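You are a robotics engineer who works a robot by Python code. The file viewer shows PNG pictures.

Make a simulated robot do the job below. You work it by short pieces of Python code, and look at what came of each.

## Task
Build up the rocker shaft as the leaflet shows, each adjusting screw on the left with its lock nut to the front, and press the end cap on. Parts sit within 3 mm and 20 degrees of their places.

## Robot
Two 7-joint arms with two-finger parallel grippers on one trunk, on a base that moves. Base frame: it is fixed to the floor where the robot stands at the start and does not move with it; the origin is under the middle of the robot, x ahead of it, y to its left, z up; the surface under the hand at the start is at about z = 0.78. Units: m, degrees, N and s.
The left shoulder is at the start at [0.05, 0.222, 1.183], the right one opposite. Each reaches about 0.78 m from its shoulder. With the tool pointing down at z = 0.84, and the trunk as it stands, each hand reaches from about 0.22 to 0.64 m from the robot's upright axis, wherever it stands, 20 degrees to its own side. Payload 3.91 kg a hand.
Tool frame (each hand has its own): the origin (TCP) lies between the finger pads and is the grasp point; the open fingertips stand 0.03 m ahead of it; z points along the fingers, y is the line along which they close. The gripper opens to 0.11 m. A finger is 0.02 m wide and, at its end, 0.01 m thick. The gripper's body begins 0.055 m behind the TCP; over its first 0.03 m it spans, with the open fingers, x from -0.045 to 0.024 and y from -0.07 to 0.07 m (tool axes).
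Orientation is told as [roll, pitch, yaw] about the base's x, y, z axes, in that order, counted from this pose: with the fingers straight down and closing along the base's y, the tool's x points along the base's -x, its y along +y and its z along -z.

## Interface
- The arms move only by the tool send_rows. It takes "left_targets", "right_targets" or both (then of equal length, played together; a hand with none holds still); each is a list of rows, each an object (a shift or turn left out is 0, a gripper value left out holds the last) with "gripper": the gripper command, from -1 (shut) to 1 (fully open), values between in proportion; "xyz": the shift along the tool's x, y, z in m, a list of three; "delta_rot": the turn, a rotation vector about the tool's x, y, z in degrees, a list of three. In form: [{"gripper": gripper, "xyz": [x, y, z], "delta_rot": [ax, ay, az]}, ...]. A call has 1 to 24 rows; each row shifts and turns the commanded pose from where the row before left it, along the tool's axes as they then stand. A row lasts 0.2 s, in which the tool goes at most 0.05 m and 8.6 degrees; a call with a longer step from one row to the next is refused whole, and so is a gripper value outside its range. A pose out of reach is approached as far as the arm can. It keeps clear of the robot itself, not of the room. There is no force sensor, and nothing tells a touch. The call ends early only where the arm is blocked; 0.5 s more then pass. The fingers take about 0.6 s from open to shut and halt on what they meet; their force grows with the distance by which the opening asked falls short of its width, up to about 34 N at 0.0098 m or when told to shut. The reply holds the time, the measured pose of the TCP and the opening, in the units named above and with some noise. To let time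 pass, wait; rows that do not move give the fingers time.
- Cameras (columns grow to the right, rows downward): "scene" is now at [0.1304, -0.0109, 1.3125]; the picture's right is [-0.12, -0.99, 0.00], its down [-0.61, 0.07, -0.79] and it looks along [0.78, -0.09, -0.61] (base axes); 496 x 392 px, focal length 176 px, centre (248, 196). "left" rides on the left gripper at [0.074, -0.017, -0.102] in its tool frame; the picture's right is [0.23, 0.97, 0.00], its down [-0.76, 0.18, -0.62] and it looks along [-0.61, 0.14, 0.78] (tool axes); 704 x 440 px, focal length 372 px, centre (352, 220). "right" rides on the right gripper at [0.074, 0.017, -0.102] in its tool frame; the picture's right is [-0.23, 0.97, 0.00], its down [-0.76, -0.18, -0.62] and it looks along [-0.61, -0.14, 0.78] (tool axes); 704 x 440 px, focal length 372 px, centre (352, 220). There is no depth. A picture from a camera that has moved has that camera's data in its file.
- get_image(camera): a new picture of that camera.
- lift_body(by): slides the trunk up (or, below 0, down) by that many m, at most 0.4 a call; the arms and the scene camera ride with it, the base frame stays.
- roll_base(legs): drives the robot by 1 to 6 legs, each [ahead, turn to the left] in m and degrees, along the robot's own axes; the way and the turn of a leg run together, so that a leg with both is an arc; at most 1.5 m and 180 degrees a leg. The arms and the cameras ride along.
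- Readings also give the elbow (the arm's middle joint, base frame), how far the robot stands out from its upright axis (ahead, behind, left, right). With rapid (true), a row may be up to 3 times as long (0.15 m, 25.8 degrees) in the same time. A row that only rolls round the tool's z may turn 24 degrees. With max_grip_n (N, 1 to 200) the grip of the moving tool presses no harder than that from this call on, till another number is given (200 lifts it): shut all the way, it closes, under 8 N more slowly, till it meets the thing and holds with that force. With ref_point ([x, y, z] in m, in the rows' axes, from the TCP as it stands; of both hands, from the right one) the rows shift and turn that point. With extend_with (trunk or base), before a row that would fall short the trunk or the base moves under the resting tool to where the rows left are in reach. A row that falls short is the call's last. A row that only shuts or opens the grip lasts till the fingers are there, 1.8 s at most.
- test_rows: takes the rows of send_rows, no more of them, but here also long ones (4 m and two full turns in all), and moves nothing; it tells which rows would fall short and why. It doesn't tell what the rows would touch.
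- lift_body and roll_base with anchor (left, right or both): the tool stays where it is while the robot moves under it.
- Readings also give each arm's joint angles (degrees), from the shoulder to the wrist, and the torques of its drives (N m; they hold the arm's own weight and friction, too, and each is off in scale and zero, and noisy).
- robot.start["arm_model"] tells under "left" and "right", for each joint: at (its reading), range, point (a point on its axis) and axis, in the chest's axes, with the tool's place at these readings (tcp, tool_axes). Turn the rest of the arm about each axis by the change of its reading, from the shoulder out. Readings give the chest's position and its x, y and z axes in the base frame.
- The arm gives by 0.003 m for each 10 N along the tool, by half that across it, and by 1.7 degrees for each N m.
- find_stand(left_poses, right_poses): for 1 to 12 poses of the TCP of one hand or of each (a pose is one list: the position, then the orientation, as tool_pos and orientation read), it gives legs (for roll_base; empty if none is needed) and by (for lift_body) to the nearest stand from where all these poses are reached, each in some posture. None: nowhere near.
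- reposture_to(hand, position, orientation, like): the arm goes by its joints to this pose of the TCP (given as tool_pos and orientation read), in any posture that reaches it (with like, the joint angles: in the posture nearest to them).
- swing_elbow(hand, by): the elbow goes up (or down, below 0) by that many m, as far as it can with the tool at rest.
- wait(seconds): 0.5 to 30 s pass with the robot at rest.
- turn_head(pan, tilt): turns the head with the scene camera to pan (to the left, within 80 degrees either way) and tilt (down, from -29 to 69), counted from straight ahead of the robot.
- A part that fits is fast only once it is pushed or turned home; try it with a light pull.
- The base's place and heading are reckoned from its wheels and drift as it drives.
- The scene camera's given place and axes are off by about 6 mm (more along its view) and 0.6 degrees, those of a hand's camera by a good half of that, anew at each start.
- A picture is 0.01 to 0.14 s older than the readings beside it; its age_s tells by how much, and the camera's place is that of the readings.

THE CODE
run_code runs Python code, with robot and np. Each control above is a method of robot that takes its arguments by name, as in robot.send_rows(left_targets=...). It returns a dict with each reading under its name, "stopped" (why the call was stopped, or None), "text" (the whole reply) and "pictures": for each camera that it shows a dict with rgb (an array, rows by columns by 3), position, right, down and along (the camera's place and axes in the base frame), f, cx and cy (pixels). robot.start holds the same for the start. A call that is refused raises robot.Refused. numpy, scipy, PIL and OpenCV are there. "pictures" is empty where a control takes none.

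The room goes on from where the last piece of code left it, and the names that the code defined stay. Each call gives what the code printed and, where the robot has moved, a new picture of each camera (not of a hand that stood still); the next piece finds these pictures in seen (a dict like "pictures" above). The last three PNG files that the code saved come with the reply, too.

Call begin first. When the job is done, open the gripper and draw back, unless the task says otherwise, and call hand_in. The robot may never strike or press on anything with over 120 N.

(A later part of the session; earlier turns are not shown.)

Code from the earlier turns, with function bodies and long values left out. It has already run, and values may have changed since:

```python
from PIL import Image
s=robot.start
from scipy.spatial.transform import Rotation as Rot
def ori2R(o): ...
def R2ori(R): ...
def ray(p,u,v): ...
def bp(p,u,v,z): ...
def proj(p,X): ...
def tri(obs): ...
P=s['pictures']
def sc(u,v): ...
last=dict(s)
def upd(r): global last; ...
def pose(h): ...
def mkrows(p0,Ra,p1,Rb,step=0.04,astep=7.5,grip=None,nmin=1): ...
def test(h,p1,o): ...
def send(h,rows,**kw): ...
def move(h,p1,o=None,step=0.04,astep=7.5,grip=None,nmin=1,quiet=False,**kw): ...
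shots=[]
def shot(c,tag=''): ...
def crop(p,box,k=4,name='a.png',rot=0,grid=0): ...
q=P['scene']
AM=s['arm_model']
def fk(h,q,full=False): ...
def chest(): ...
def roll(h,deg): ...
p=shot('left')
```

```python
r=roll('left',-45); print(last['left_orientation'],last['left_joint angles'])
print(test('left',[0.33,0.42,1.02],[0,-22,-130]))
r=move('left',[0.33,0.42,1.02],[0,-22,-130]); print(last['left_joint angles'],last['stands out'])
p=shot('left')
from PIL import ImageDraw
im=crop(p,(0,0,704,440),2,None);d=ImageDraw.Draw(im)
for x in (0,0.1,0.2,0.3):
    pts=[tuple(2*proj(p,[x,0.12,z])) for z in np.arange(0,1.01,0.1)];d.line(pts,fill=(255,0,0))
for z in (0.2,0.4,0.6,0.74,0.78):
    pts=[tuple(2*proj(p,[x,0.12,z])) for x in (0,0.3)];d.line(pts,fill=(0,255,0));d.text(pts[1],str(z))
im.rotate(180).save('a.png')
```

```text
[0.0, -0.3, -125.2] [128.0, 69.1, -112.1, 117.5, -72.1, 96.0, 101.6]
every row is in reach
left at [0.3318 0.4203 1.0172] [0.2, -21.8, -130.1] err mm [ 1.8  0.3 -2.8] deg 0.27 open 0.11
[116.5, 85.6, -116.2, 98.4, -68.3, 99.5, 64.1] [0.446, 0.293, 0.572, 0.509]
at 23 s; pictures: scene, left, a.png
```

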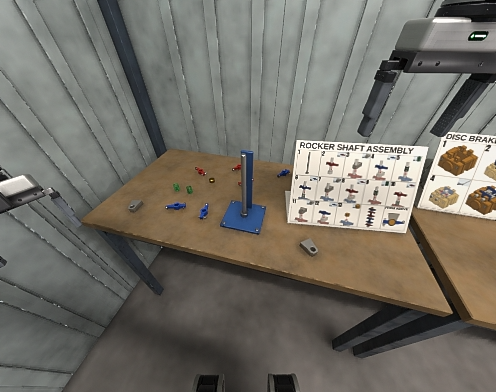

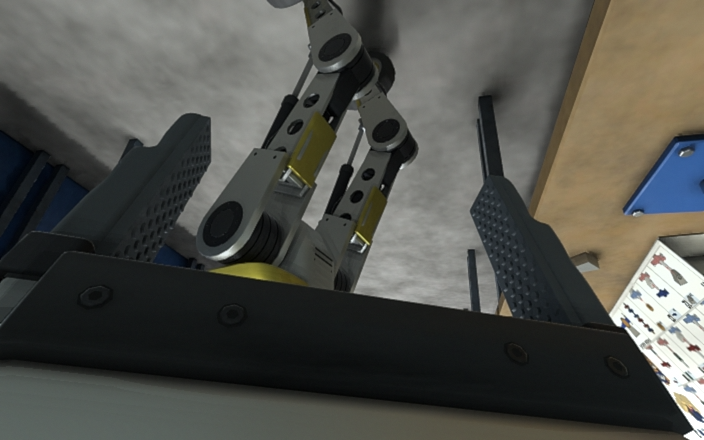

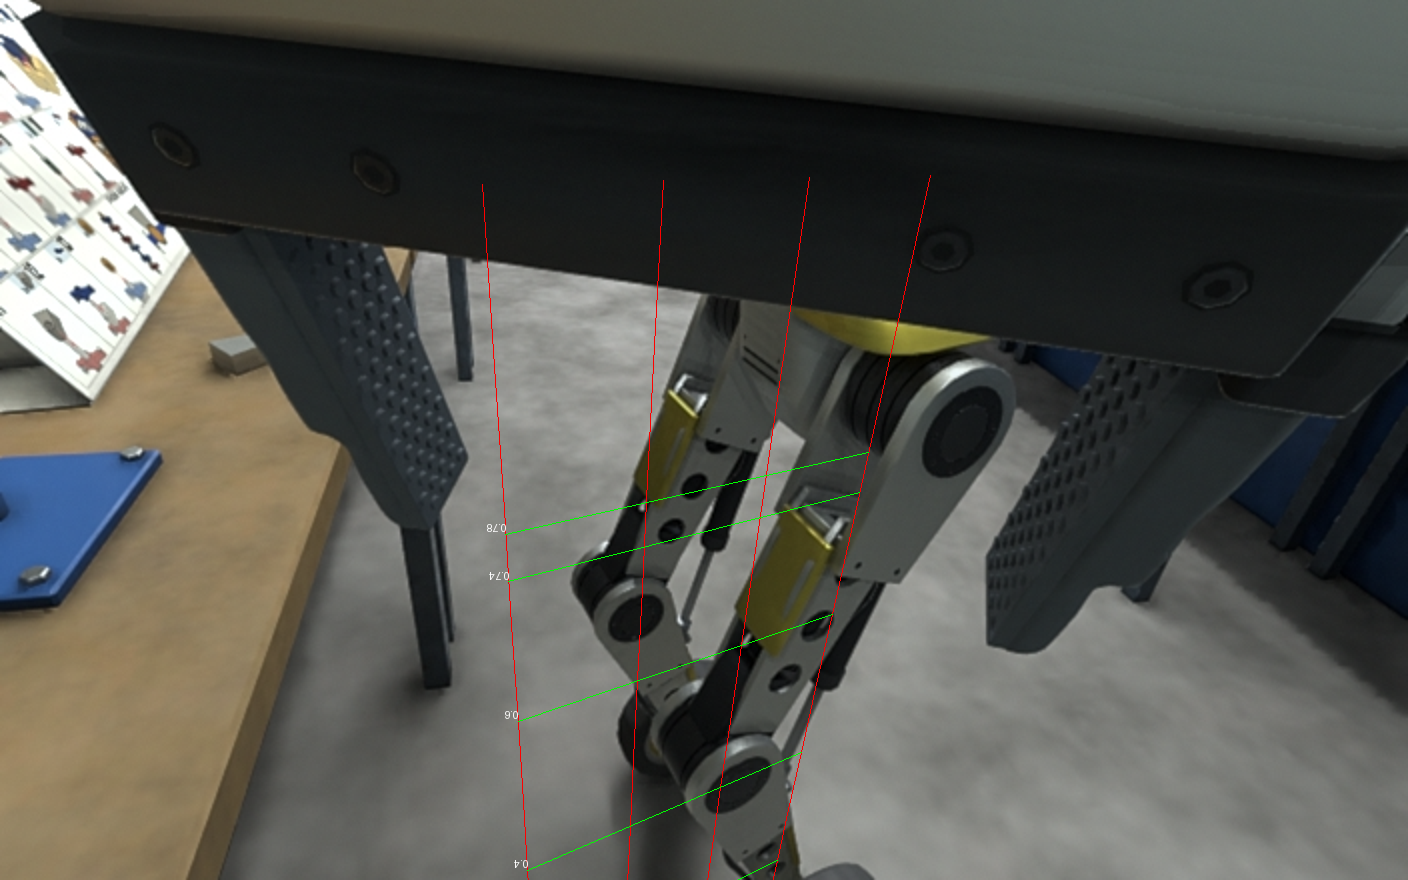

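```python
def Rt(az,th,up=True):
    a=np.radians(az);t=np.radians(th)
    z=np.array([np.sin(t)*np.cos(a),np.sin(t)*np.sin(a),-np.cos(t)])
    x=np.array([np.cos(t)*np.cos(a),np.cos(t)*np.sin(a),np.sin(t)])*(1 if up else -1)
    return np.array([x,np.cross(z,x),z]).T
r=move('left',[0.36,0.33,1.15],[0,0,-150])
r=move('left',[0.42,0.25,1.16],Rt(0,35)); print(last['left_joint angles'])
r=roll('right',180); print(last['right_orientation'],last['right_joint angles'])
r=move('right',[0.42,-0.25,1.18],Rt(0,35)); print(last['right_joint angles'])
r=upd(robot.roll_base(legs=[[0,-14.7],[0.18,0]]));print(r['text'])
```

```text
left at [0.358  0.3292 1.1532] [0.2, -0.1, -150.2] err mm [-2.  -0.8  3.2] deg 0.3 open 0.11
left at [0.4209 0.2498 1.1573] [-0.1, 34.8, 179.9] err mm [ 0.9 -0.2 -2.7] deg 0.22 open 0.11
[130.3, 66.7, -105.5, 127.5, -94.8, 80.4, 60.8]
[0.1, 0.3, 180.0] [148.7, 46.2, -125.4, 97.7, -52.2, 96.8, 41.4]
right at [ 0.4216 -0.249   1.179 ] [0.0, 34.7, -179.6] err mm [ 1.6  1.  -1. ] deg 0.5 open 0.1101
[147.2, 62.7, -121.1, 125.1, -87.9, 75.2, 59.2]
time_s: 33.1
left_tool_pos: [0.6408, 0.0923, 1.1583]
left_orientation: [0.2, 34.9, 165.5]
left_opening: 0.11
left_joint angles: [130.3, 67.0, -105.4, 127.5, -94.7, 80.4, 60.7]
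left_joint torques: [7.37, -3.36, 4.42, -2.12, -0.3, -0.29, -0.08]
left_elbow: [0.4436, 0.3876, 1.2669]
right_tool_pos: [0.5165, -0.3925, 1.1781]
right_orientation: [0.2, 34.6, 165.7]
right_opening: 0.1101
right_joint angles: [147.1, 62.7, -121.0, 125.1, -87.8, 75.4, 59.2]
right_joint torques: [6.62, -4.87, 5.92, -2.73, -0.63, -0.26, 0.02]
right_elbow: [0.1851, -0.5438, 1.3079]
trunk travel left (down, up): [-0.424, 0.059]
robot x, y, heading: [0.1727, -0.0474, -14.7]
stands out: [0.446, 0.293, 0.553, 0.547]
chest position: [0.1712, -0.0452, 1.1811]
chest axes: [[0.9678, -0.2518, 0.0003], [0.2518, 0.9678, -0.0001], [-0.0002, 0.0001, 1.0]]
head pan, tilt: [-0.1, 42.1]
at 33 s; pictures: scene, right, left
```

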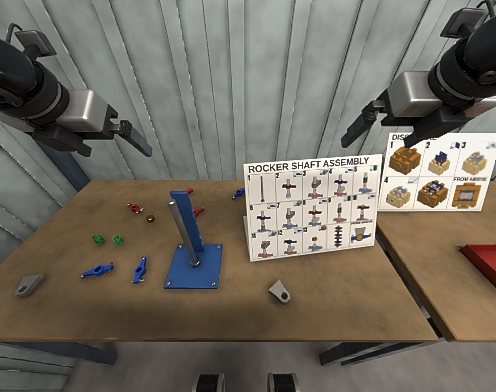

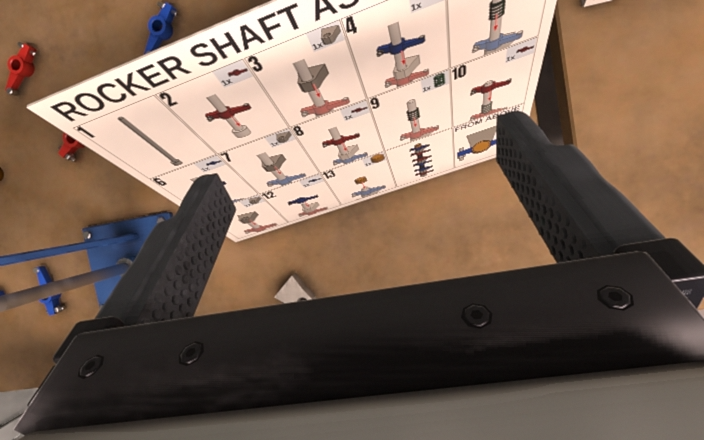

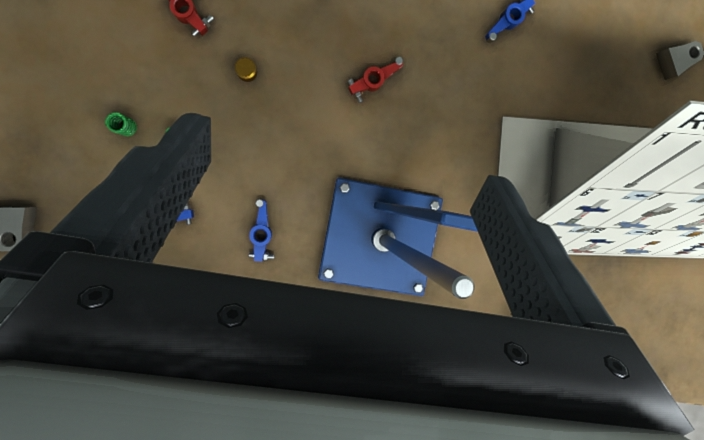

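```python
TB=Rot.from_euler('z',-14.7,degrees=True).as_matrix()   # bench axes in base frame
def pose(h): return TB.T@np.array(last[h+'_tool_pos']),TB.T@ori2R(last[h+'_orientation'])
def chest(): return TB.T@np.array(last['chest position']),TB.T@np.array(last['chest axes']).T
L=[];Ls=[]
for i in range(8):
    p=robot.get_image(camera='left')['pictures']['left']
    L.append(np.r_[p['position'],p['right'],p['along']])
L=np.array(L);print(L)
for i in range(6):
    upd(robot.wait(seconds=0.5));print(last['left_tool_pos'],last['left_orientation'],last['chest position'],last['left_opening'],last['left_joint torques'])
```

```text
[[ 0.6484  0.1072  1.2842 -0.0627 -0.9893  0.1315 -0.086  -0.126  -0.9883]
 [ 0.6484  0.1072  1.2842 -0.0627 -0.9893  0.1315 -0.086  -0.126  -0.9883]
 [ 0.6484  0.1072  1.2842 -0.0627 -0.9893  0.1315 -0.086  -0.126  -0.9883]
 [ 0.6484  0.1072  1.2842 -0.0627 -0.9893  0.1315 -0.086  -0.126  -0.9883]
 [ 0.6484  0.1072  1.2842 -0.0627 -0.9893  0.1315 -0.086  -0.126  -0.9883]
 [ 0.6484  0.1072  1.2842 -0.0627 -0.9893  0.1315 -0.086  -0.126  -0.9883]
 [ 0.6484  0.1072  1.2842 -0.0627 -0.9893  0.1315 -0.086  -0.126  -0.9883]
 [ 0.6484  0.1072  1.2842 -0.0627 -0.9893  0.1315 -0.086  -0.126  -0.9883]]
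[0.6413, 0.0921, 1.1583] [0.2, 34.9, 165.5] [0.1712, -0.0437, 1.1803] 0.11 [7.03, -3.86, 4.51, -2.39, -0.38, -0.35, -0.03]
[0.6413, 0.0921, 1.1583] [0.2, 34.9, 165.5] [0.1712, -0.0437, 1.1803] 0.11 [7.26, -3.97, 4.43, -2.43, -0.35, -0.29, -0.06]
[0.6413, 0.0921, 1.1582] [0.2, 34.9, 165.5] [0.1712, -0.0437, 1.1803] 0.11 [7.04, -3.83, 4.3, -2.33, -0.37, -0.31, -0.05]
[0.6413, 0.0921, 1.1582] [0.2, 34.9, 165.5] [0.1712, -0.0437, 1.1803] 0.11 [7.08, -3.85, 4.39, -2.43, -0.35, -0.29, -0.03]
[0.6413, 0.0921, 1.1583] [0.2, 34.9, 165.5] [0.1712, -0.0437, 1.1803] 0.11 [7.13, -3.74, 4.43, -2.33, -0.38, -0.31, -0.03]
[0.6413, 0.0921, 1.1583] [0.2, 34.9, 165.5] [0.1712, -0.0437, 1.1803] 0.11 [7.09, -3.72, 4.31, -2.45, -0.34, -0.32, -0.04]
at 36 s; pictures: scene
```

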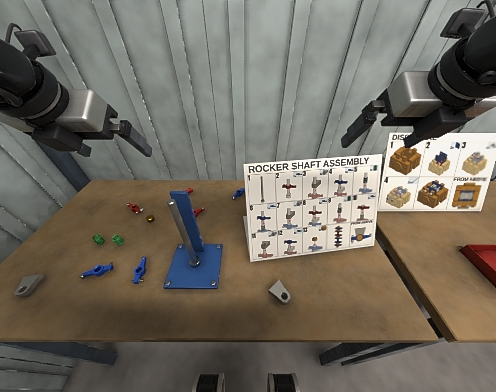

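```python
MOUNT={}
for h in('left','right'):
    p=s['pictures'][h];Rtool=ori2R(s[h+'_orientation'])
    Rc=np.array([p['right'],p['down'],p['along']]).T
    MOUNT[h]=(Rtool.T@(p['position']-np.array(s[h+'_tool_pos'])),Rtool.T@Rc)
    print(h,MOUNT[h])
def conv(p):
    p=dict(p)
    for k in('position','right','down','along'): p[k]=TB.T@np.array(p[k])
    return p
def shot(c,tag=''):
    p=conv(robot.get_image(camera=c)['pictures'][c])
    p['cam']=c;p['tag']=tag
    if c!='scene': p['tool']=pose(c);p['q']=last[c+'_joint angles'];p['open']=last[c+'_opening']
    p['chest']=chest()
    shots.append(p);p['id']=len(shots)-1
    return p
def settle(): upd(robot.wait(seconds=0.5))
def test(h,p1,Rb,p0=None,Ra=None):
    if p0 is None: p0,Ra=pose(h)
    return robot.test_rows(**{h+'_targets':mkrows(p0,Ra,np.array(p1,float),Rb,step=0.1,astep=15)})['text']
def move(h,p1,Rb=None,step=0.04,astep=7.5,grip=None,nmin=1,quiet=False,**kw):
    p0,Ra=pose(h)
    if Rb is None: Rb=Ra
    p1=np.array(p1,float)
    r=send(h,mkrows(p0,Ra,p1,Rb,step,astep,grip,nmin),**kw)
    p,R=pose(h)
    if not quiet: print(h,'at',p,'err mm',np.round((p-p1)*1000,1),'deg',np.round(np.degrees(Rot.from_matrix(R@Rb.T).as_rotvec()),2),'open',last[h+'_opening'],'q',last[h+'_joint angles'])
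    return r
print(pose('left'),chest())
views=[([0.567,0.19,1.13],-45,50),([0.567,0.18,1.12],-90,50),([0.60,0.24,1.12],-90,55)]
cal=[]
for pos,az,th in views:
    t=test('left',pos,Rt(az,th));print(t)
    if 'every' not in t: break
    move('left',pos,Rt(az,th));settle();cal.append(shot('left','cal'))
for i,p in enumerate(cal): crop(p,(0,0,704,440),2,'abc'[i]+'.png')
```

```text
left (array([ 0.0732, -0.0178, -0.1024]), array([[ 0.2258, -0.7627, -0.6061],
       [ 0.9742,  0.1745,  0.1432],
       [-0.0035, -0.6229,  0.7823]]))
right (array([ 0.0757,  0.0151, -0.1028]), array([[-0.2271, -0.7613, -0.6073],
       [ 0.9738, -0.1777, -0.1414],
       [-0.0003, -0.6235,  0.7818]]))
(array([0.5969, 0.2518, 1.1583]), array([[ 0.8201,  0.0015,  0.5722],
       [ 0.0029, -1.    , -0.0015],
       [ 0.5721,  0.0029, -0.8201]])) (array([0.1767, 0.0012, 1.1803]), array([[ 1.   , -0.002,  0.   ],
       [ 0.002,  1.   ,  0.   ],
       [ 0.   ,  0.   ,  1.   ]]))
every row is in reach
left at [0.5679 0.192  1.1295] err mm [ 0.9  2.  -0.5] deg [-0.15 -0.42  0.13] open 0.11 q [118.8, 81.8, -103.3, 135.8, -86.0, 48.1, 12.4]
every row is in reach
left at [0.5674 0.178  1.1207] err mm [ 0.4 -2.   0.7] deg [ 0.4  -0.19  0.03] open 0.11 q [109.0, 70.7, -100.8, 112.3, -41.5, 63.0, -57.5]
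every row is in reach
left at [0.5999 0.2398 1.1197] err mm [-0.1 -0.2 -0.3] deg [-0.2   0.29 -0.01] open 0.11 q [103.8, 72.7, -98.6, 98.0, -33.9, 72.2, -71.4]
at 42 s; pictures: scene, left, a.png, b.png, c.png
```

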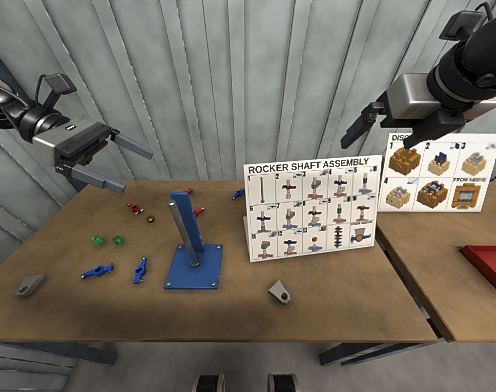

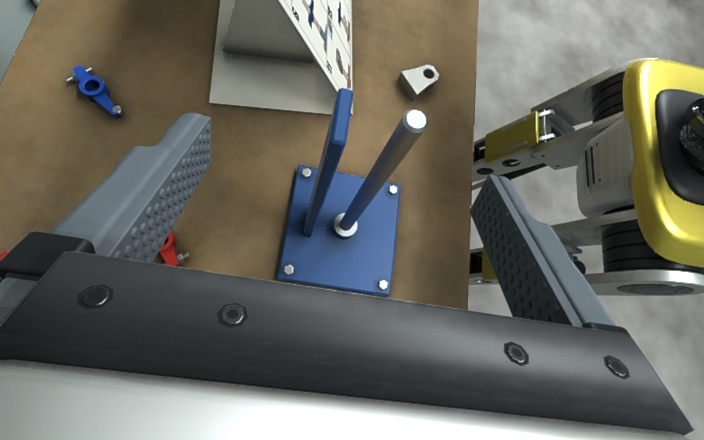

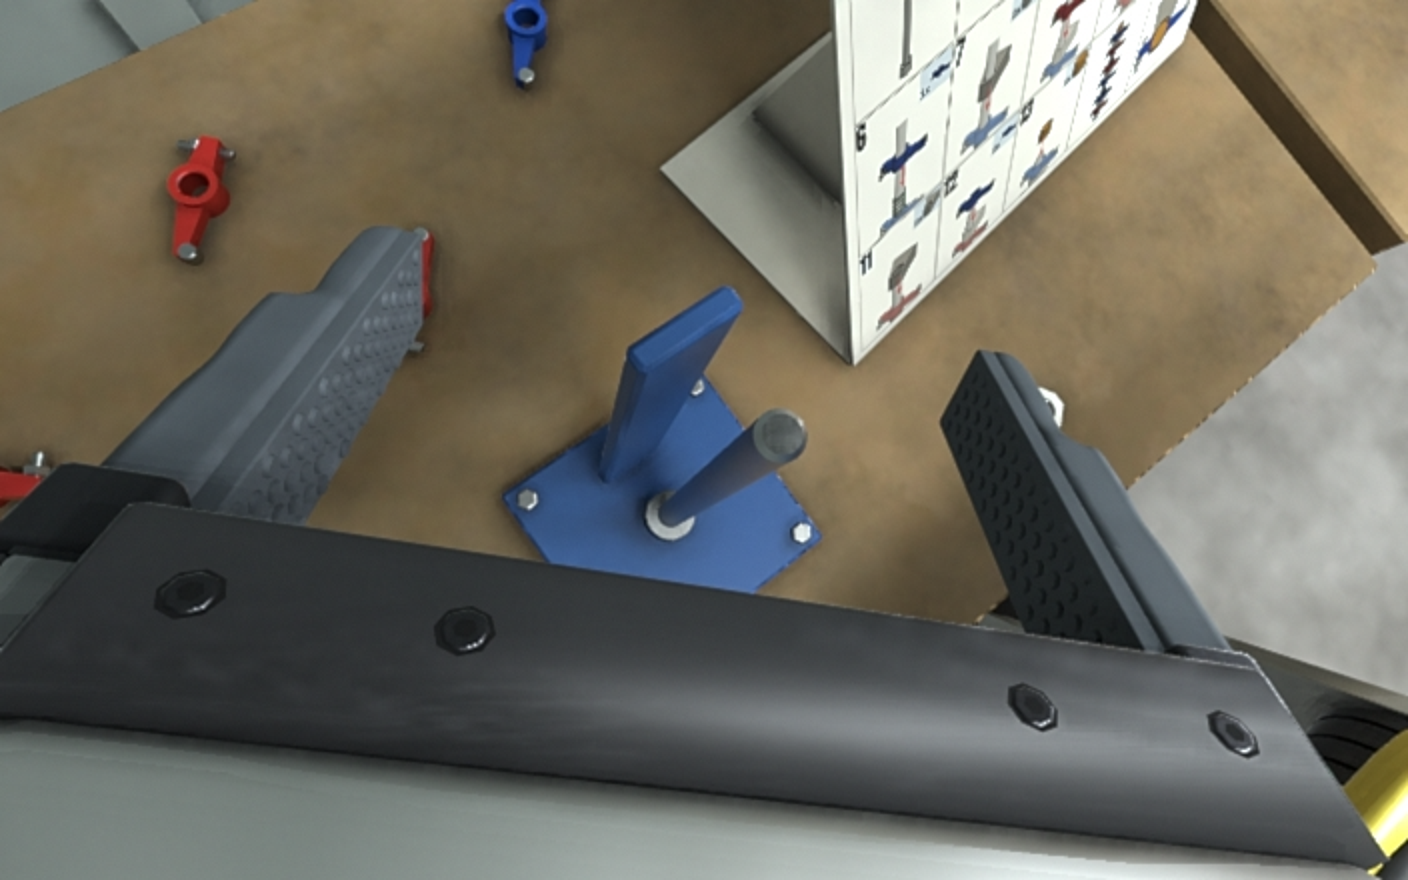

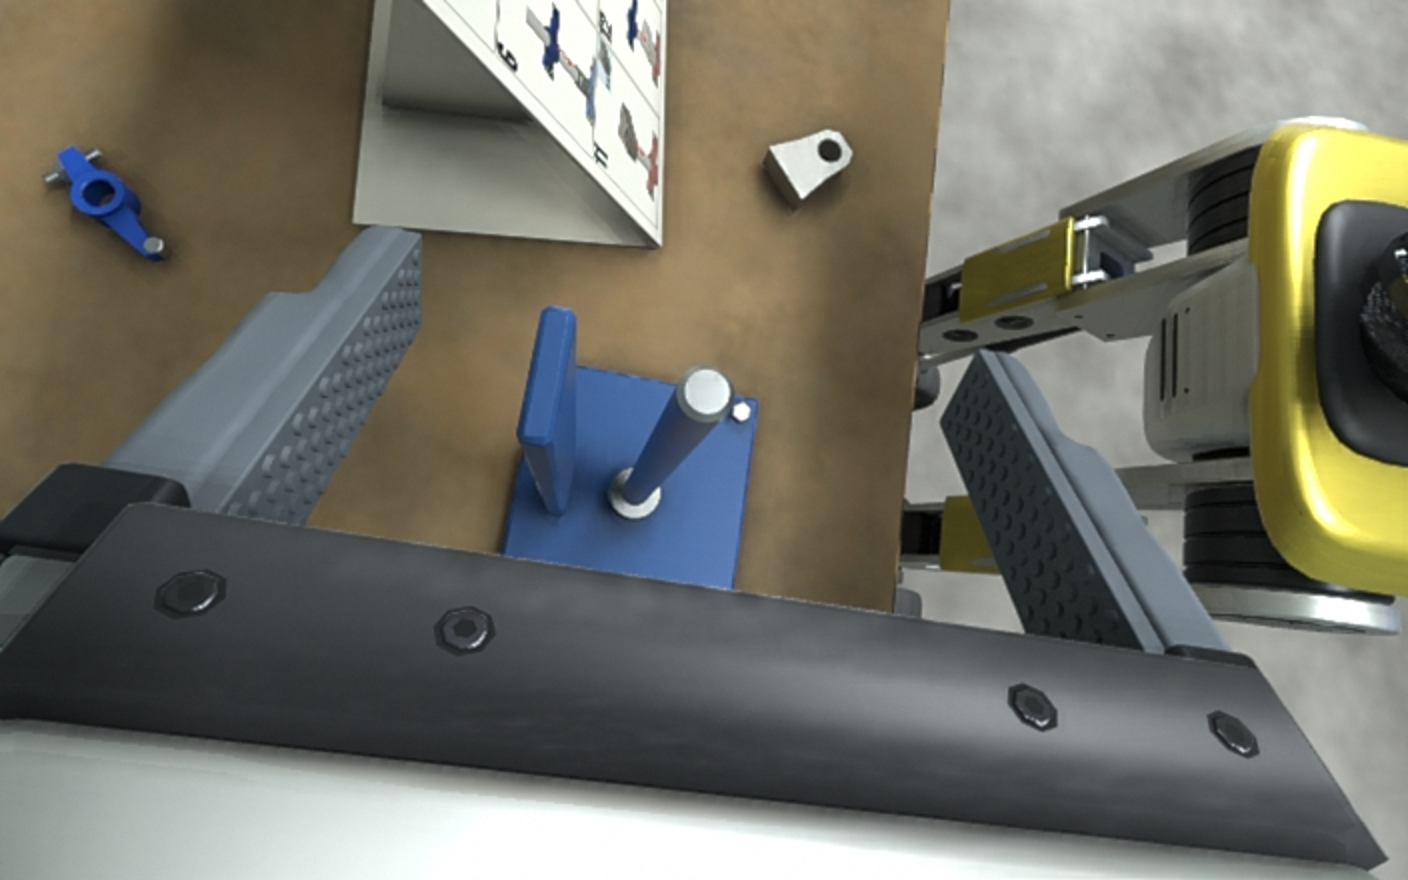

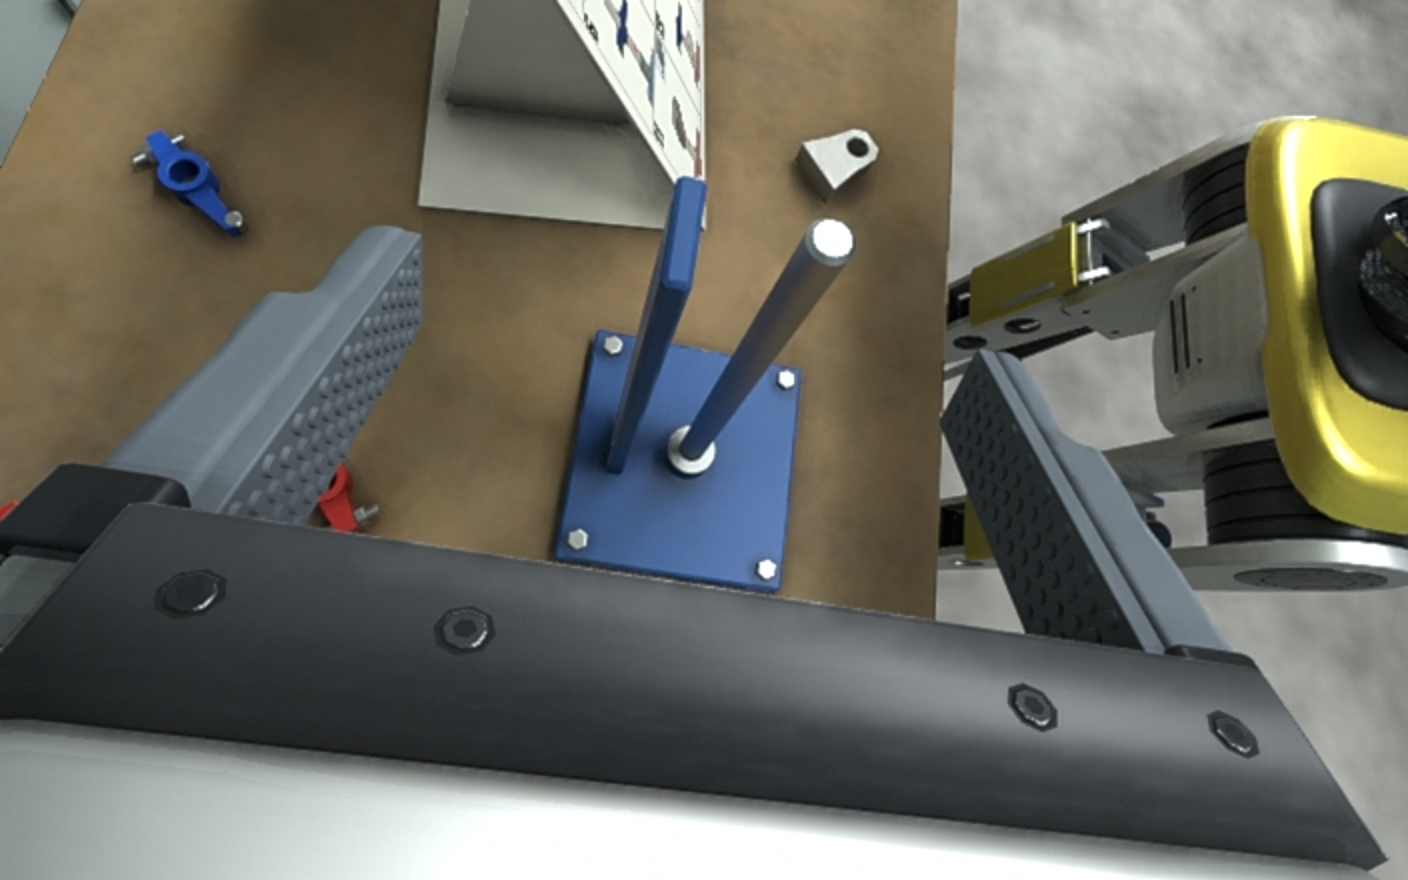

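```python
views=[([0.60,0.30,1.12],-90,45),([0.56,0.30,1.05],-80,40),([0.52,0.30,0.98],-70,45),([0.58,0.29,0.92],-90,55),([0.50,0.28,1.10],-50,50),([0.48,0.18,1.13],-10,45),([0.53,0.16,1.14],20,50),([0.62,0.27,1.14],-115,45)]
for pos,az,th in views:
    t=test('left',pos,Rt(az,th))
    if 'every' not in t: print(t); continue
    move('left',pos,Rt(az,th));settle();cal.append(shot('left','cal'))
for p in cal:
    t,R=p['tool'];Rc=np.array([p['right'],p['down'],p['along']]).T
    print(R.T@(p['position']-t), np.degrees(Rot.from_matrix(R.T@Rc@MOUNT['left'][1].T).as_rotvec()))
def sheet(ps,name='a.png',cols=3,k=1):
    n=len(ps);rows=(n+cols-1)//cols
    ims=[p if isinstance(p,Image.Image) else Image.fromarray(p['rgb']) for p in ps]
    w=max(i.size[0] for i in ims);h=max(i.size[1] for i in ims)
    W=Image.new('RGB',(w*cols,h*rows))
    for i,im in enumerate(ims): W.paste(im,((i%cols)*w,(i//cols)*h))
    W.save(name)
sheet(cal[3:],cols=2)
```

```text
left at [0.598  0.3019 1.1191] err mm [-2.   1.9 -0.9] deg [-0.2  -0.07  0.07] open 0.11 q [112.6, 74.1, -103.9, 91.9, -40.7, 83.3, -72.2]
left at [0.5614 0.2979 1.0504] err mm [ 1.4 -2.1  0.4] deg [ 0.1  -0.6  -0.09] open 0.11 q [108.4, 85.6, -106.3, 109.9, -53.7, 69.8, -62.1]
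left at [0.5208 0.3025 0.9801] err mm [0.8 2.5 0.1] deg [-0.14  0.1  -0.04] open 0.11 q [99.4, 97.5, -112.1, 119.5, -56.8, 53.1, -64.5]
left at [0.5805 0.2869 0.9195] err mm [ 0.5 -3.1 -0.5] deg [-0.    0.11  0.04] open 0.11 q [88.4, 71.8, -117.9, 89.4, -26.0, 60.1, -106.7]
left at [0.5018 0.281  1.0988] err mm [ 1.8  1.  -1.2] deg [-0.33  0.23  0.04] open 0.11 q [111.6, 109.7, -98.0, 137.1, -65.9, 57.3, -25.0]
left hand would fall short: row 1, 2, 3 (row 1: joint 4 at its end (1 is at the shoulder); short by 0.016 m and 6.0 degrees; the last pose is in reach with the trunk moved by -0.1 m; with extend_with the robot looks for a place from which the rows are in reach)
left hand would fall short: row 1, 2, 3, 4, 5 (row 1: joint 4 at its end (1 is at the shoulder); short by 0.007 m and 4.0 degrees; the last pose is in reach with the trunk moved by -0.05 m; with extend_with the robot looks for a place from which the rows are in reach)
left at [0.6187 0.2687 1.1421] err mm [-1.3 -1.3  2.1] deg [ 0.18 -0.08 -0.1 ] open 0.11 q [105.8, 56.9, -96.6, 75.4, -37.9, 100.9, -88.7]
[ 0.076  -0.0173 -0.1007] [ 0.2885  0.0815 -0.0241]
[ 0.0731 -0.0189 -0.1021] [ 0.2125 -0.0719 -0.1051]
[ 0.0746 -0.0175 -0.1031] [ 0.2348 -0.1316 -0.0695]
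[ 0.0744 -0.0194 -0.1024] [ 0.1877 -0.0226  0.0204]
[ 0.0739 -0.0175 -0.1021] [ 0.3468 -0.1323 -0.0349]
[ 0.075  -0.019  -0.1003] [ 0.262  -0.0626 -0.1604]
[ 0.0749 -0.0179 -0.1016] [ 0.2116  0.025  -0.1042]
[ 0.075  -0.0169 -0.1028] [ 0.3158 -0.0146 -0.0352]
[ 0.0744 -0.0176 -0.1023] [ 0.073  -0.0367 -0.0398]
at 53 s; pictures: scene, left, a.png
```

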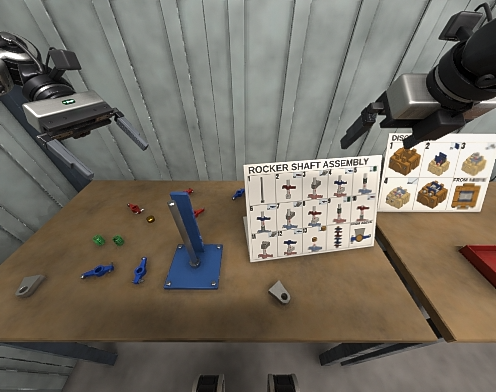

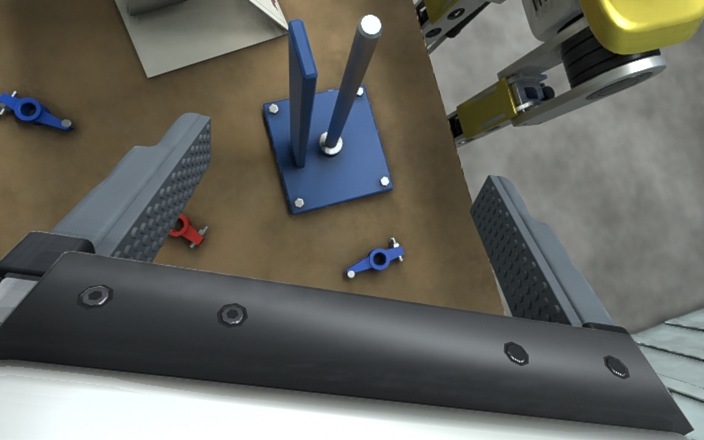

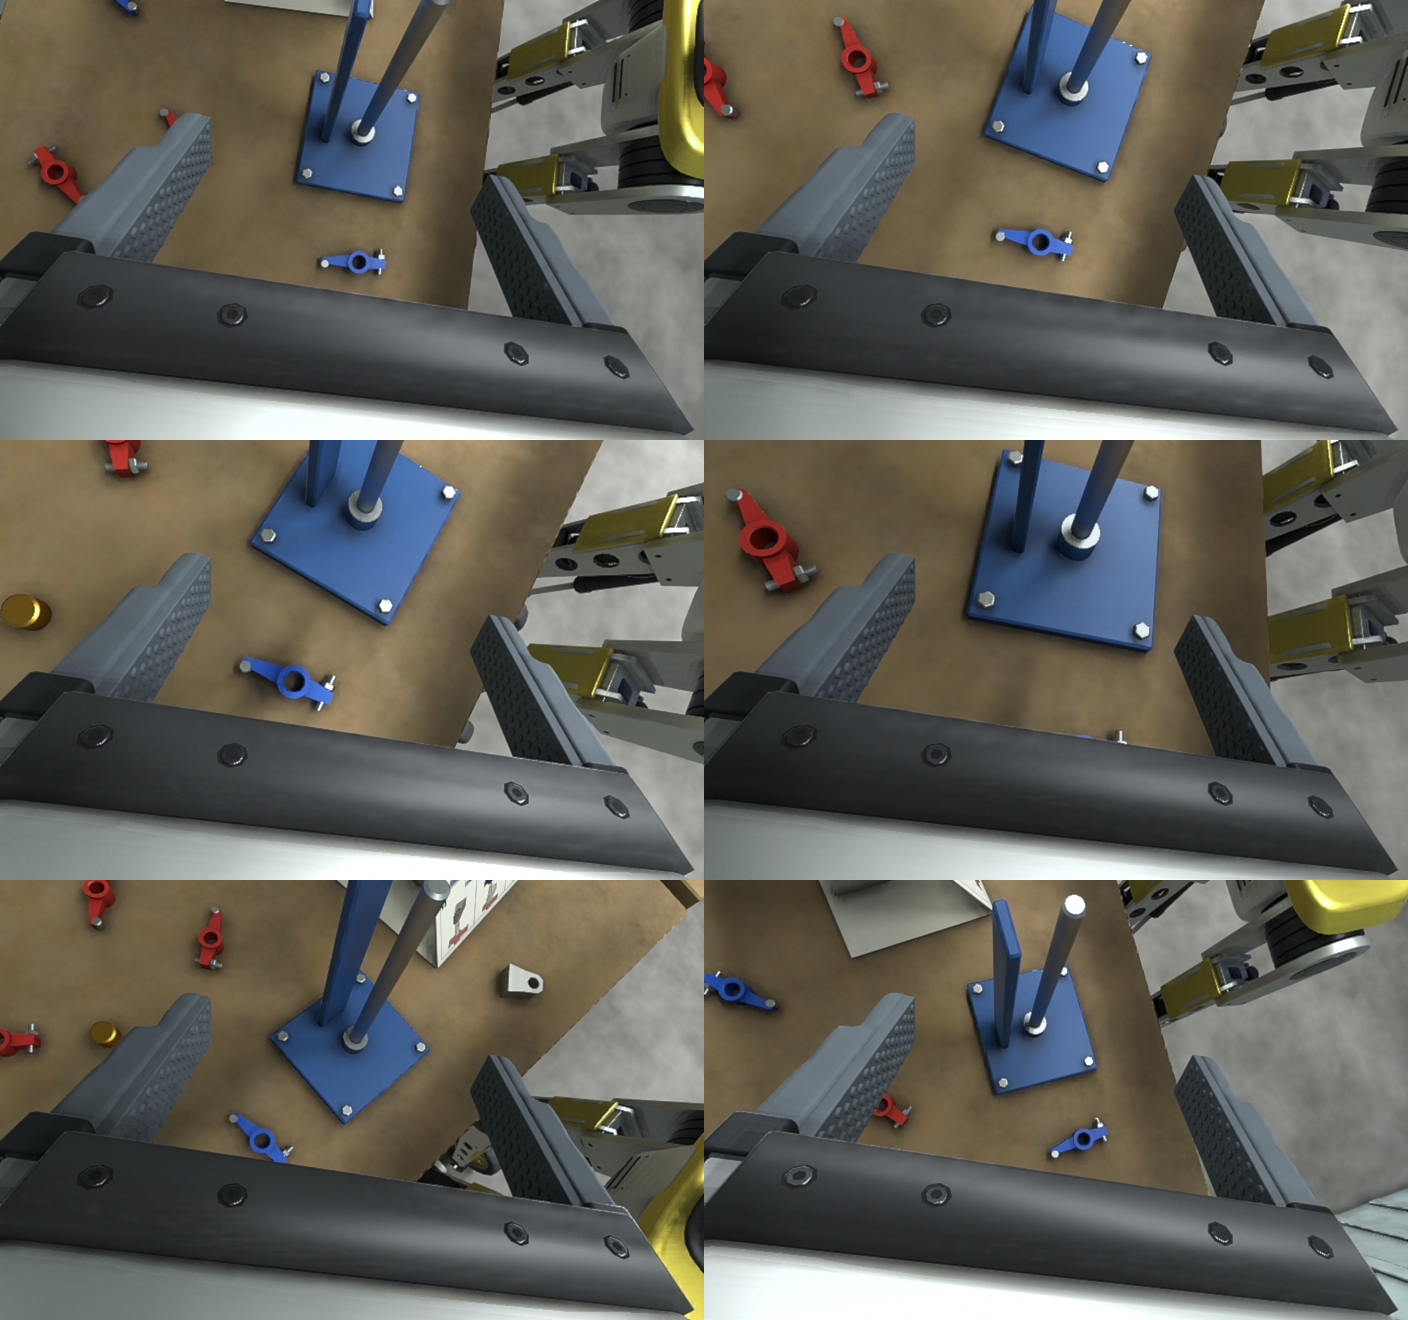

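```python
from scipy.optimize import least_squares
from scipy import ndimage as ndi
# rough pixel picks: BL(back-left) BR FL FR, T shaft top
picks={0:dict(BL=(263,250),FR=(400,266),T=(390,218)),
1:dict(FR=(370,206),T=(352,197)),
2:dict(BR=(306,172),FR=(393,189),BL=(288,269),FL=(383,284),T=(416,120)),
3:dict(BR=(324,77),FR=(412,98),BL=(307,173),FL=(398,191)),
4:dict(FR=(438,57),BL=(294,126),FL=(399,167)),
5:dict(FR=(449,52),BL=(268,96),FL=(385,166)),
6:dict(FR=(447,52),BL=(283,160),FL=(437,191)),
7:dict(BR=(361,98),FR=(421,167),BL=(282,156),FL=(346,230)),
8:dict(BR=(273,109),BL=(299,202),FL=(384,181),T=(371,25))}
def bolt(p,u,v,r=9):
    u=int(round(u));v=int(round(v))
    a=p['rgb'][v-r:v+r+1,u-r:u+r+1].astype(float)
    w=a[...,0]; hi=np.percentile(w[r-2:r+3,r-2:r+3],50); lo=np.percentile(w,25)
    m=w>(lo+0.6*(hi-lo)); lab,n=ndi.label(m); m=lab==lab[r,r]
    m2=ndi.binary_dilation(m); ww=np.clip((w-lo)/(hi-lo)*2-0.6,0,1)*m2
    yy,xx=np.mgrid[:2*r+1,:2*r+1]
    return (u-r+(ww*xx).sum()/ww.sum()+0.5, v-r+(ww*yy).sum()/ww.sum()+0.5)
obs=[];ims=[]
for i,dct in picks.items():
    for n,(u,v) in dct.items():
        if n!='T': u,v=bolt(cal[i],u,v)
        obs.append([i,n,u,v])
        im=crop(cal[i],(int(u)-16,int(v)-16,int(u)+16,int(v)+16),7,None);d=ImageDraw.Draw(im)
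        x=(u-int(u)+16)*7;y=(v-int(v)+16)*7;d.line([(x-9,y),(x+9,y)],fill='red');d.line([(x,y-9),(x,y+9)],fill='red');d.text((2,2),f'{i}{n} {u:.1f},{v:.1f}',fill='yellow');ims.append(im)
sheet(ims,cols=7)
for n in('BL','BR','FL','FR','T'):
    print(n,tri([(cal[i],u,v) for i,m,u,v in obs if m==n]))
```

```text
BL (array([0.6162, 0.2172, 0.796 ]), [array([-0.9,  0.5]), array([-0.6, -0.7]), array([ 0.1, -0.5]), array([ 0.2, -0.7]), array([ 1.4, -0.3]), array([0.2, 0. ]), array([-0.6,  1. ]), array([-0.2,  0.4])])
BR (array([0.6161, 0.092 , 0.7977]), [array([-0.3, -0.6]), array([ 0.4, -0.8]), array([-0.8,  0.7]), array([0.3, 0.3])])
FL (array([0.5006, 0.2172, 0.7967]), [array([-0.6, -0.6]), array([ 0.4, -0.4]), array([ 0.2, -0.6]), array([ 1.1, -0. ]), array([0.6, 0.5]), array([-1.1,  0.6]), array([-0.2,  0.5])])
FR (array([0.501 , 0.0915, 0.7968]), [array([-1.2,  0.6]), array([ 0., -1.]), array([-0.6, -0.4]), array([ 0.3, -0.6]), array([ 0.1, -0.6]), array([1.2, 0.1]), array([0.4, 0.3]), array([-1. ,  0.7])])
T (array([0.5601, 0.1561, 1.0557]), [array([-1.8, -0.2]), array([ 1.6, -1.7]), array([-0.1, -0.7]), array([0.5, 1.2])])
at 53 s; pictures: a.png
```

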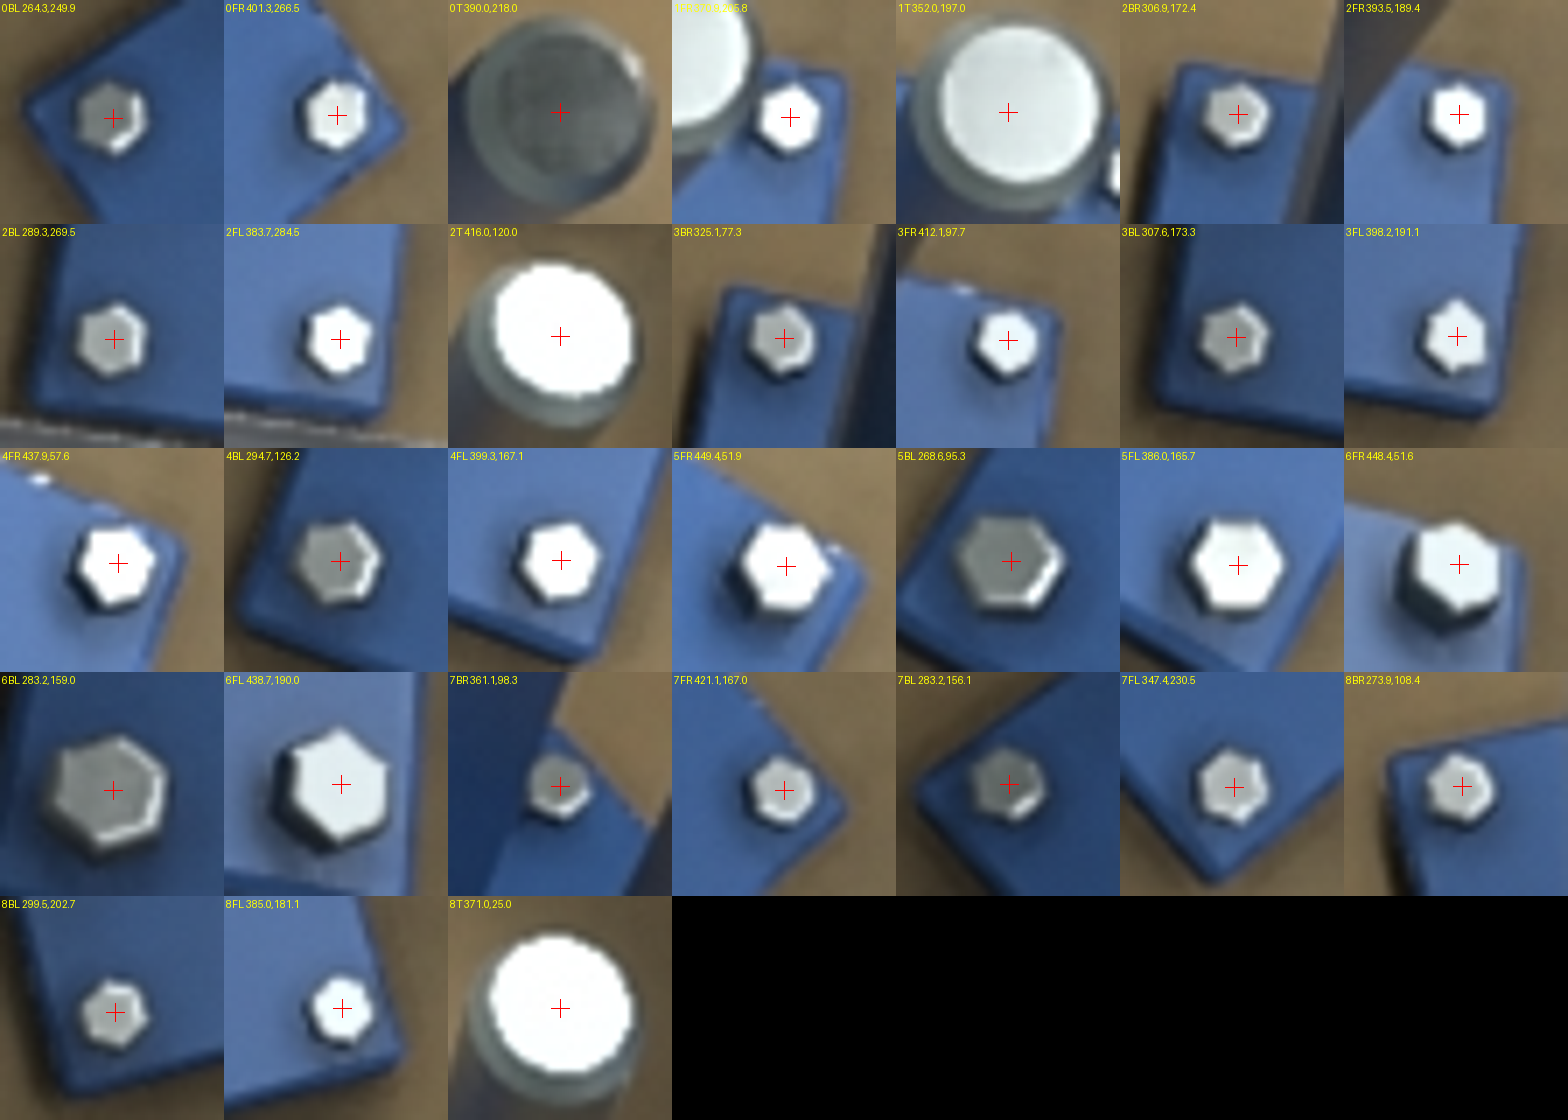

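```python
Tp={0:(391.2,217.0),1:(353.6,195.8),2:(416.5,119.2),8:(371.1,24.3)}
for o in obs:
    if o[1]=='T': o[2],o[3]=Tp[o[0]]
def corr(p,x):
    q=dict(p);Rc=np.array([p['right'],p['down'],p['along']]).T
    q['position']=p['position']+Rc@x[:3];R2=Rc@Rot.from_rotvec(x[3:6]).as_matrix()
    q['right'],q['down'],q['along']=R2.T
    return q
names=['BL','BR','FL','FR','T']
X0=np.array([tri([(cal[i],u,v) for i,m,u,v in obs if m==n])[0] for n in names])
def res(x,cal=cal):
    X=x[6:].reshape(-1,3);cs=[corr(p,x[:6]) for p in cal]
    r=[proj(cs[i],X[names.index(n)])-[u,v] for i,n,u,v in obs]
    return np.r_[np.ravel(r),x[:3]/0.003*0.2,x[3:6]/0.006*0.2]
sol=least_squares(res,np.r_[np.zeros(6),X0.ravel()],x_scale=0.001)
print(sol.x[:3]*1000,np.degrees(sol.x[3:6]));print(sol.x[6:].reshape(-1,3));print(np.round(sol.fun[:-6].reshape(-1,2).T,2),np.std(sol.fun[:-6]))
cov=np.linalg.inv(sol.jac.T@sol.jac)*np.var(sol.fun[:-6]);print(np.sqrt(np.diag(cov))*1000)
```

```text
[ 0.3335 -2.3829 -1.154 ] [-0.1816 -0.2222  0.3005]
[[0.6175 0.2171 0.7996]
 [0.6172 0.0909 0.7979]
 [0.5025 0.2173 0.7991]
 [0.5023 0.0923 0.7988]
 [0.5609 0.1552 1.0588]]
[[ 0.05 -0.52 -0.5   0.34  0.39  0.06 -0.2   0.1  -0.15  0.18  0.15  0.26  0.33  0.45 -0.4  -0.16 -0.11  0.67  0.63  0.65 -0.02 -0.5   0.1  -0.16
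  -0.78 -0.17 -0.56  0.1   0.1  -0.09 -0.34]
 [ 0.42  0.39  0.62 -0.25 -0.33 -0.57 -0.09 -0.36 -0.55 -1.31 -0.81 -0.53 -0.32 -0.46 -0.51 -0.44 -0.61 -0.15 -0.5  -0.18  0.43  0.23  0.63  0.41
   0.23  0.47 -0.05  1.01  1.15  1.09  0.99]] 0.4996936891239889
[0.5638 0.6874 1.1195 1.3879 1.2819 1.7679 0.3207 0.4012 1.6476 0.5098 1.1076 2.7001 0.4385 0.4598 1.737  0.4384 0.6043 1.4167 0.3862 0.4066 1.4128]
at 53 s; pictures: none, as the robot has not moved
```

```python
Ms=[(p['tool'][1].T@(p['position']-p['tool'][0]),p['tool'][1].T@np.array([p['right'],p['down'],p['along']]).T) for p in cal]
mt=np.mean([m[0] for m in Ms],0);mR=Rot.from_matrix([m[1] for m in Ms]).mean().as_matrix();print(mt,mR.T)
def fromtool(p):
    q=dict(p);t,R=p['tool'];q['position']=t+R@mt;q['right'],q['down'],q['along']=(R@mR).T;return q
cal2=[fromtool(p) for p in cal]
sol2=least_squares(lambda x:res(x,cal2),np.r_[np.zeros(6),X0.ravel()],x_scale=0.001)
print(sol2.x[:3]*1000,np.degrees(sol2.x[3:6]));print(sol2.x[6:].reshape(-1,3));print(np.std(sol2.fun[:-6]))
def fromfk(p):
    q=dict(p);c,C=p['chest'];t,R=fk('left',p['q']);t=c+C@t;R=C@R;q['position']=t+R@mt;q['right'],q['down'],q['along']=(R@mR).T;return q
cal3=[fromfk(p) for p in cal]
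sol3=least_squares(lambda x:res(x,cal3),np.r_[np.zeros(6),X0.ravel()],x_scale=0.001)
print(sol3.x[:3]*1000,np.degrees(sol3.x[3:6]));print(sol3.x[6:].reshape(-1,3));print(np.std(sol3.fun[:-6]))
for p in cal: print(p['chest'][0],p['age_s'])
```

```text
[ 0.0746 -0.018  -0.1019] [[ 0.2268  0.9739  0.0007]
 [-0.762   0.1779 -0.6226]
 [-0.6065  0.1407  0.7825]]
[ 3.5623 -2.5771 -1.1774] [-0.2666 -0.3062  0.0924]
[[0.615  0.2164 0.7978]
 [0.6154 0.0906 0.7978]
 [0.4993 0.2158 0.7966]
 [0.4993 0.0904 0.797 ]
 [0.5576 0.1529 1.0561]]
0.6302446399586112
[ 3.6299  0.2174 -2.1176] [ 0.014  -0.2361  0.1654]
[[0.6152 0.2166 0.7957]
 [0.6154 0.0905 0.7974]
 [0.4986 0.2161 0.7946]
 [0.4988 0.0895 0.7955]
 [0.5565 0.1531 1.0535]]
0.6494255144900436
[0.1766 0.0011 1.1803] 0.132
[ 0.1775 -0.0015  1.1839] 0.14
[ 0.1776 -0.0015  1.1839] 0.128
[ 0.1777 -0.0005  1.1791] 0.132
[ 0.1777 -0.0005  1.1791] 0.136
[ 0.1777 -0.0005  1.1791] 0.141
[0.1777 0.0001 1.1821] 0.113
[ 0.1773 -0.0006  1.183 ] 0.137
[ 0.1773 -0.0006  1.183 ] 0.129
at 53 s; pictures: none, as the robot has not moved
```

```python
move('left',[0.62,0.36,1.10],Rt(-60,38))
fing=[]
for g in (1,0.4,-0.1,-0.55,-1):
    send('left',[{'gripper':g}]);settle();p=shot('left','fing');fing.append(p);print(g,last['left_opening'])
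send('left',[{'gripper':1}])
sheet([crop(p,(160,90,540,260),2,None,grid=20) for p in fing],cols=2)
```

```text
left at [0.6192 0.3621 1.0989] err mm [-0.8  2.1 -1.1] deg [-0.01 -0.19  0.02] open 0.11 q [107.7, 82.9, -97.5, 97.3, -59.1, 72.8, -47.5]
1 0.11
0.4 0.0768
-0.1 0.0503
-0.55 0.0251
-1 0.0
at 61 s; pictures: scene, left, a.png
```

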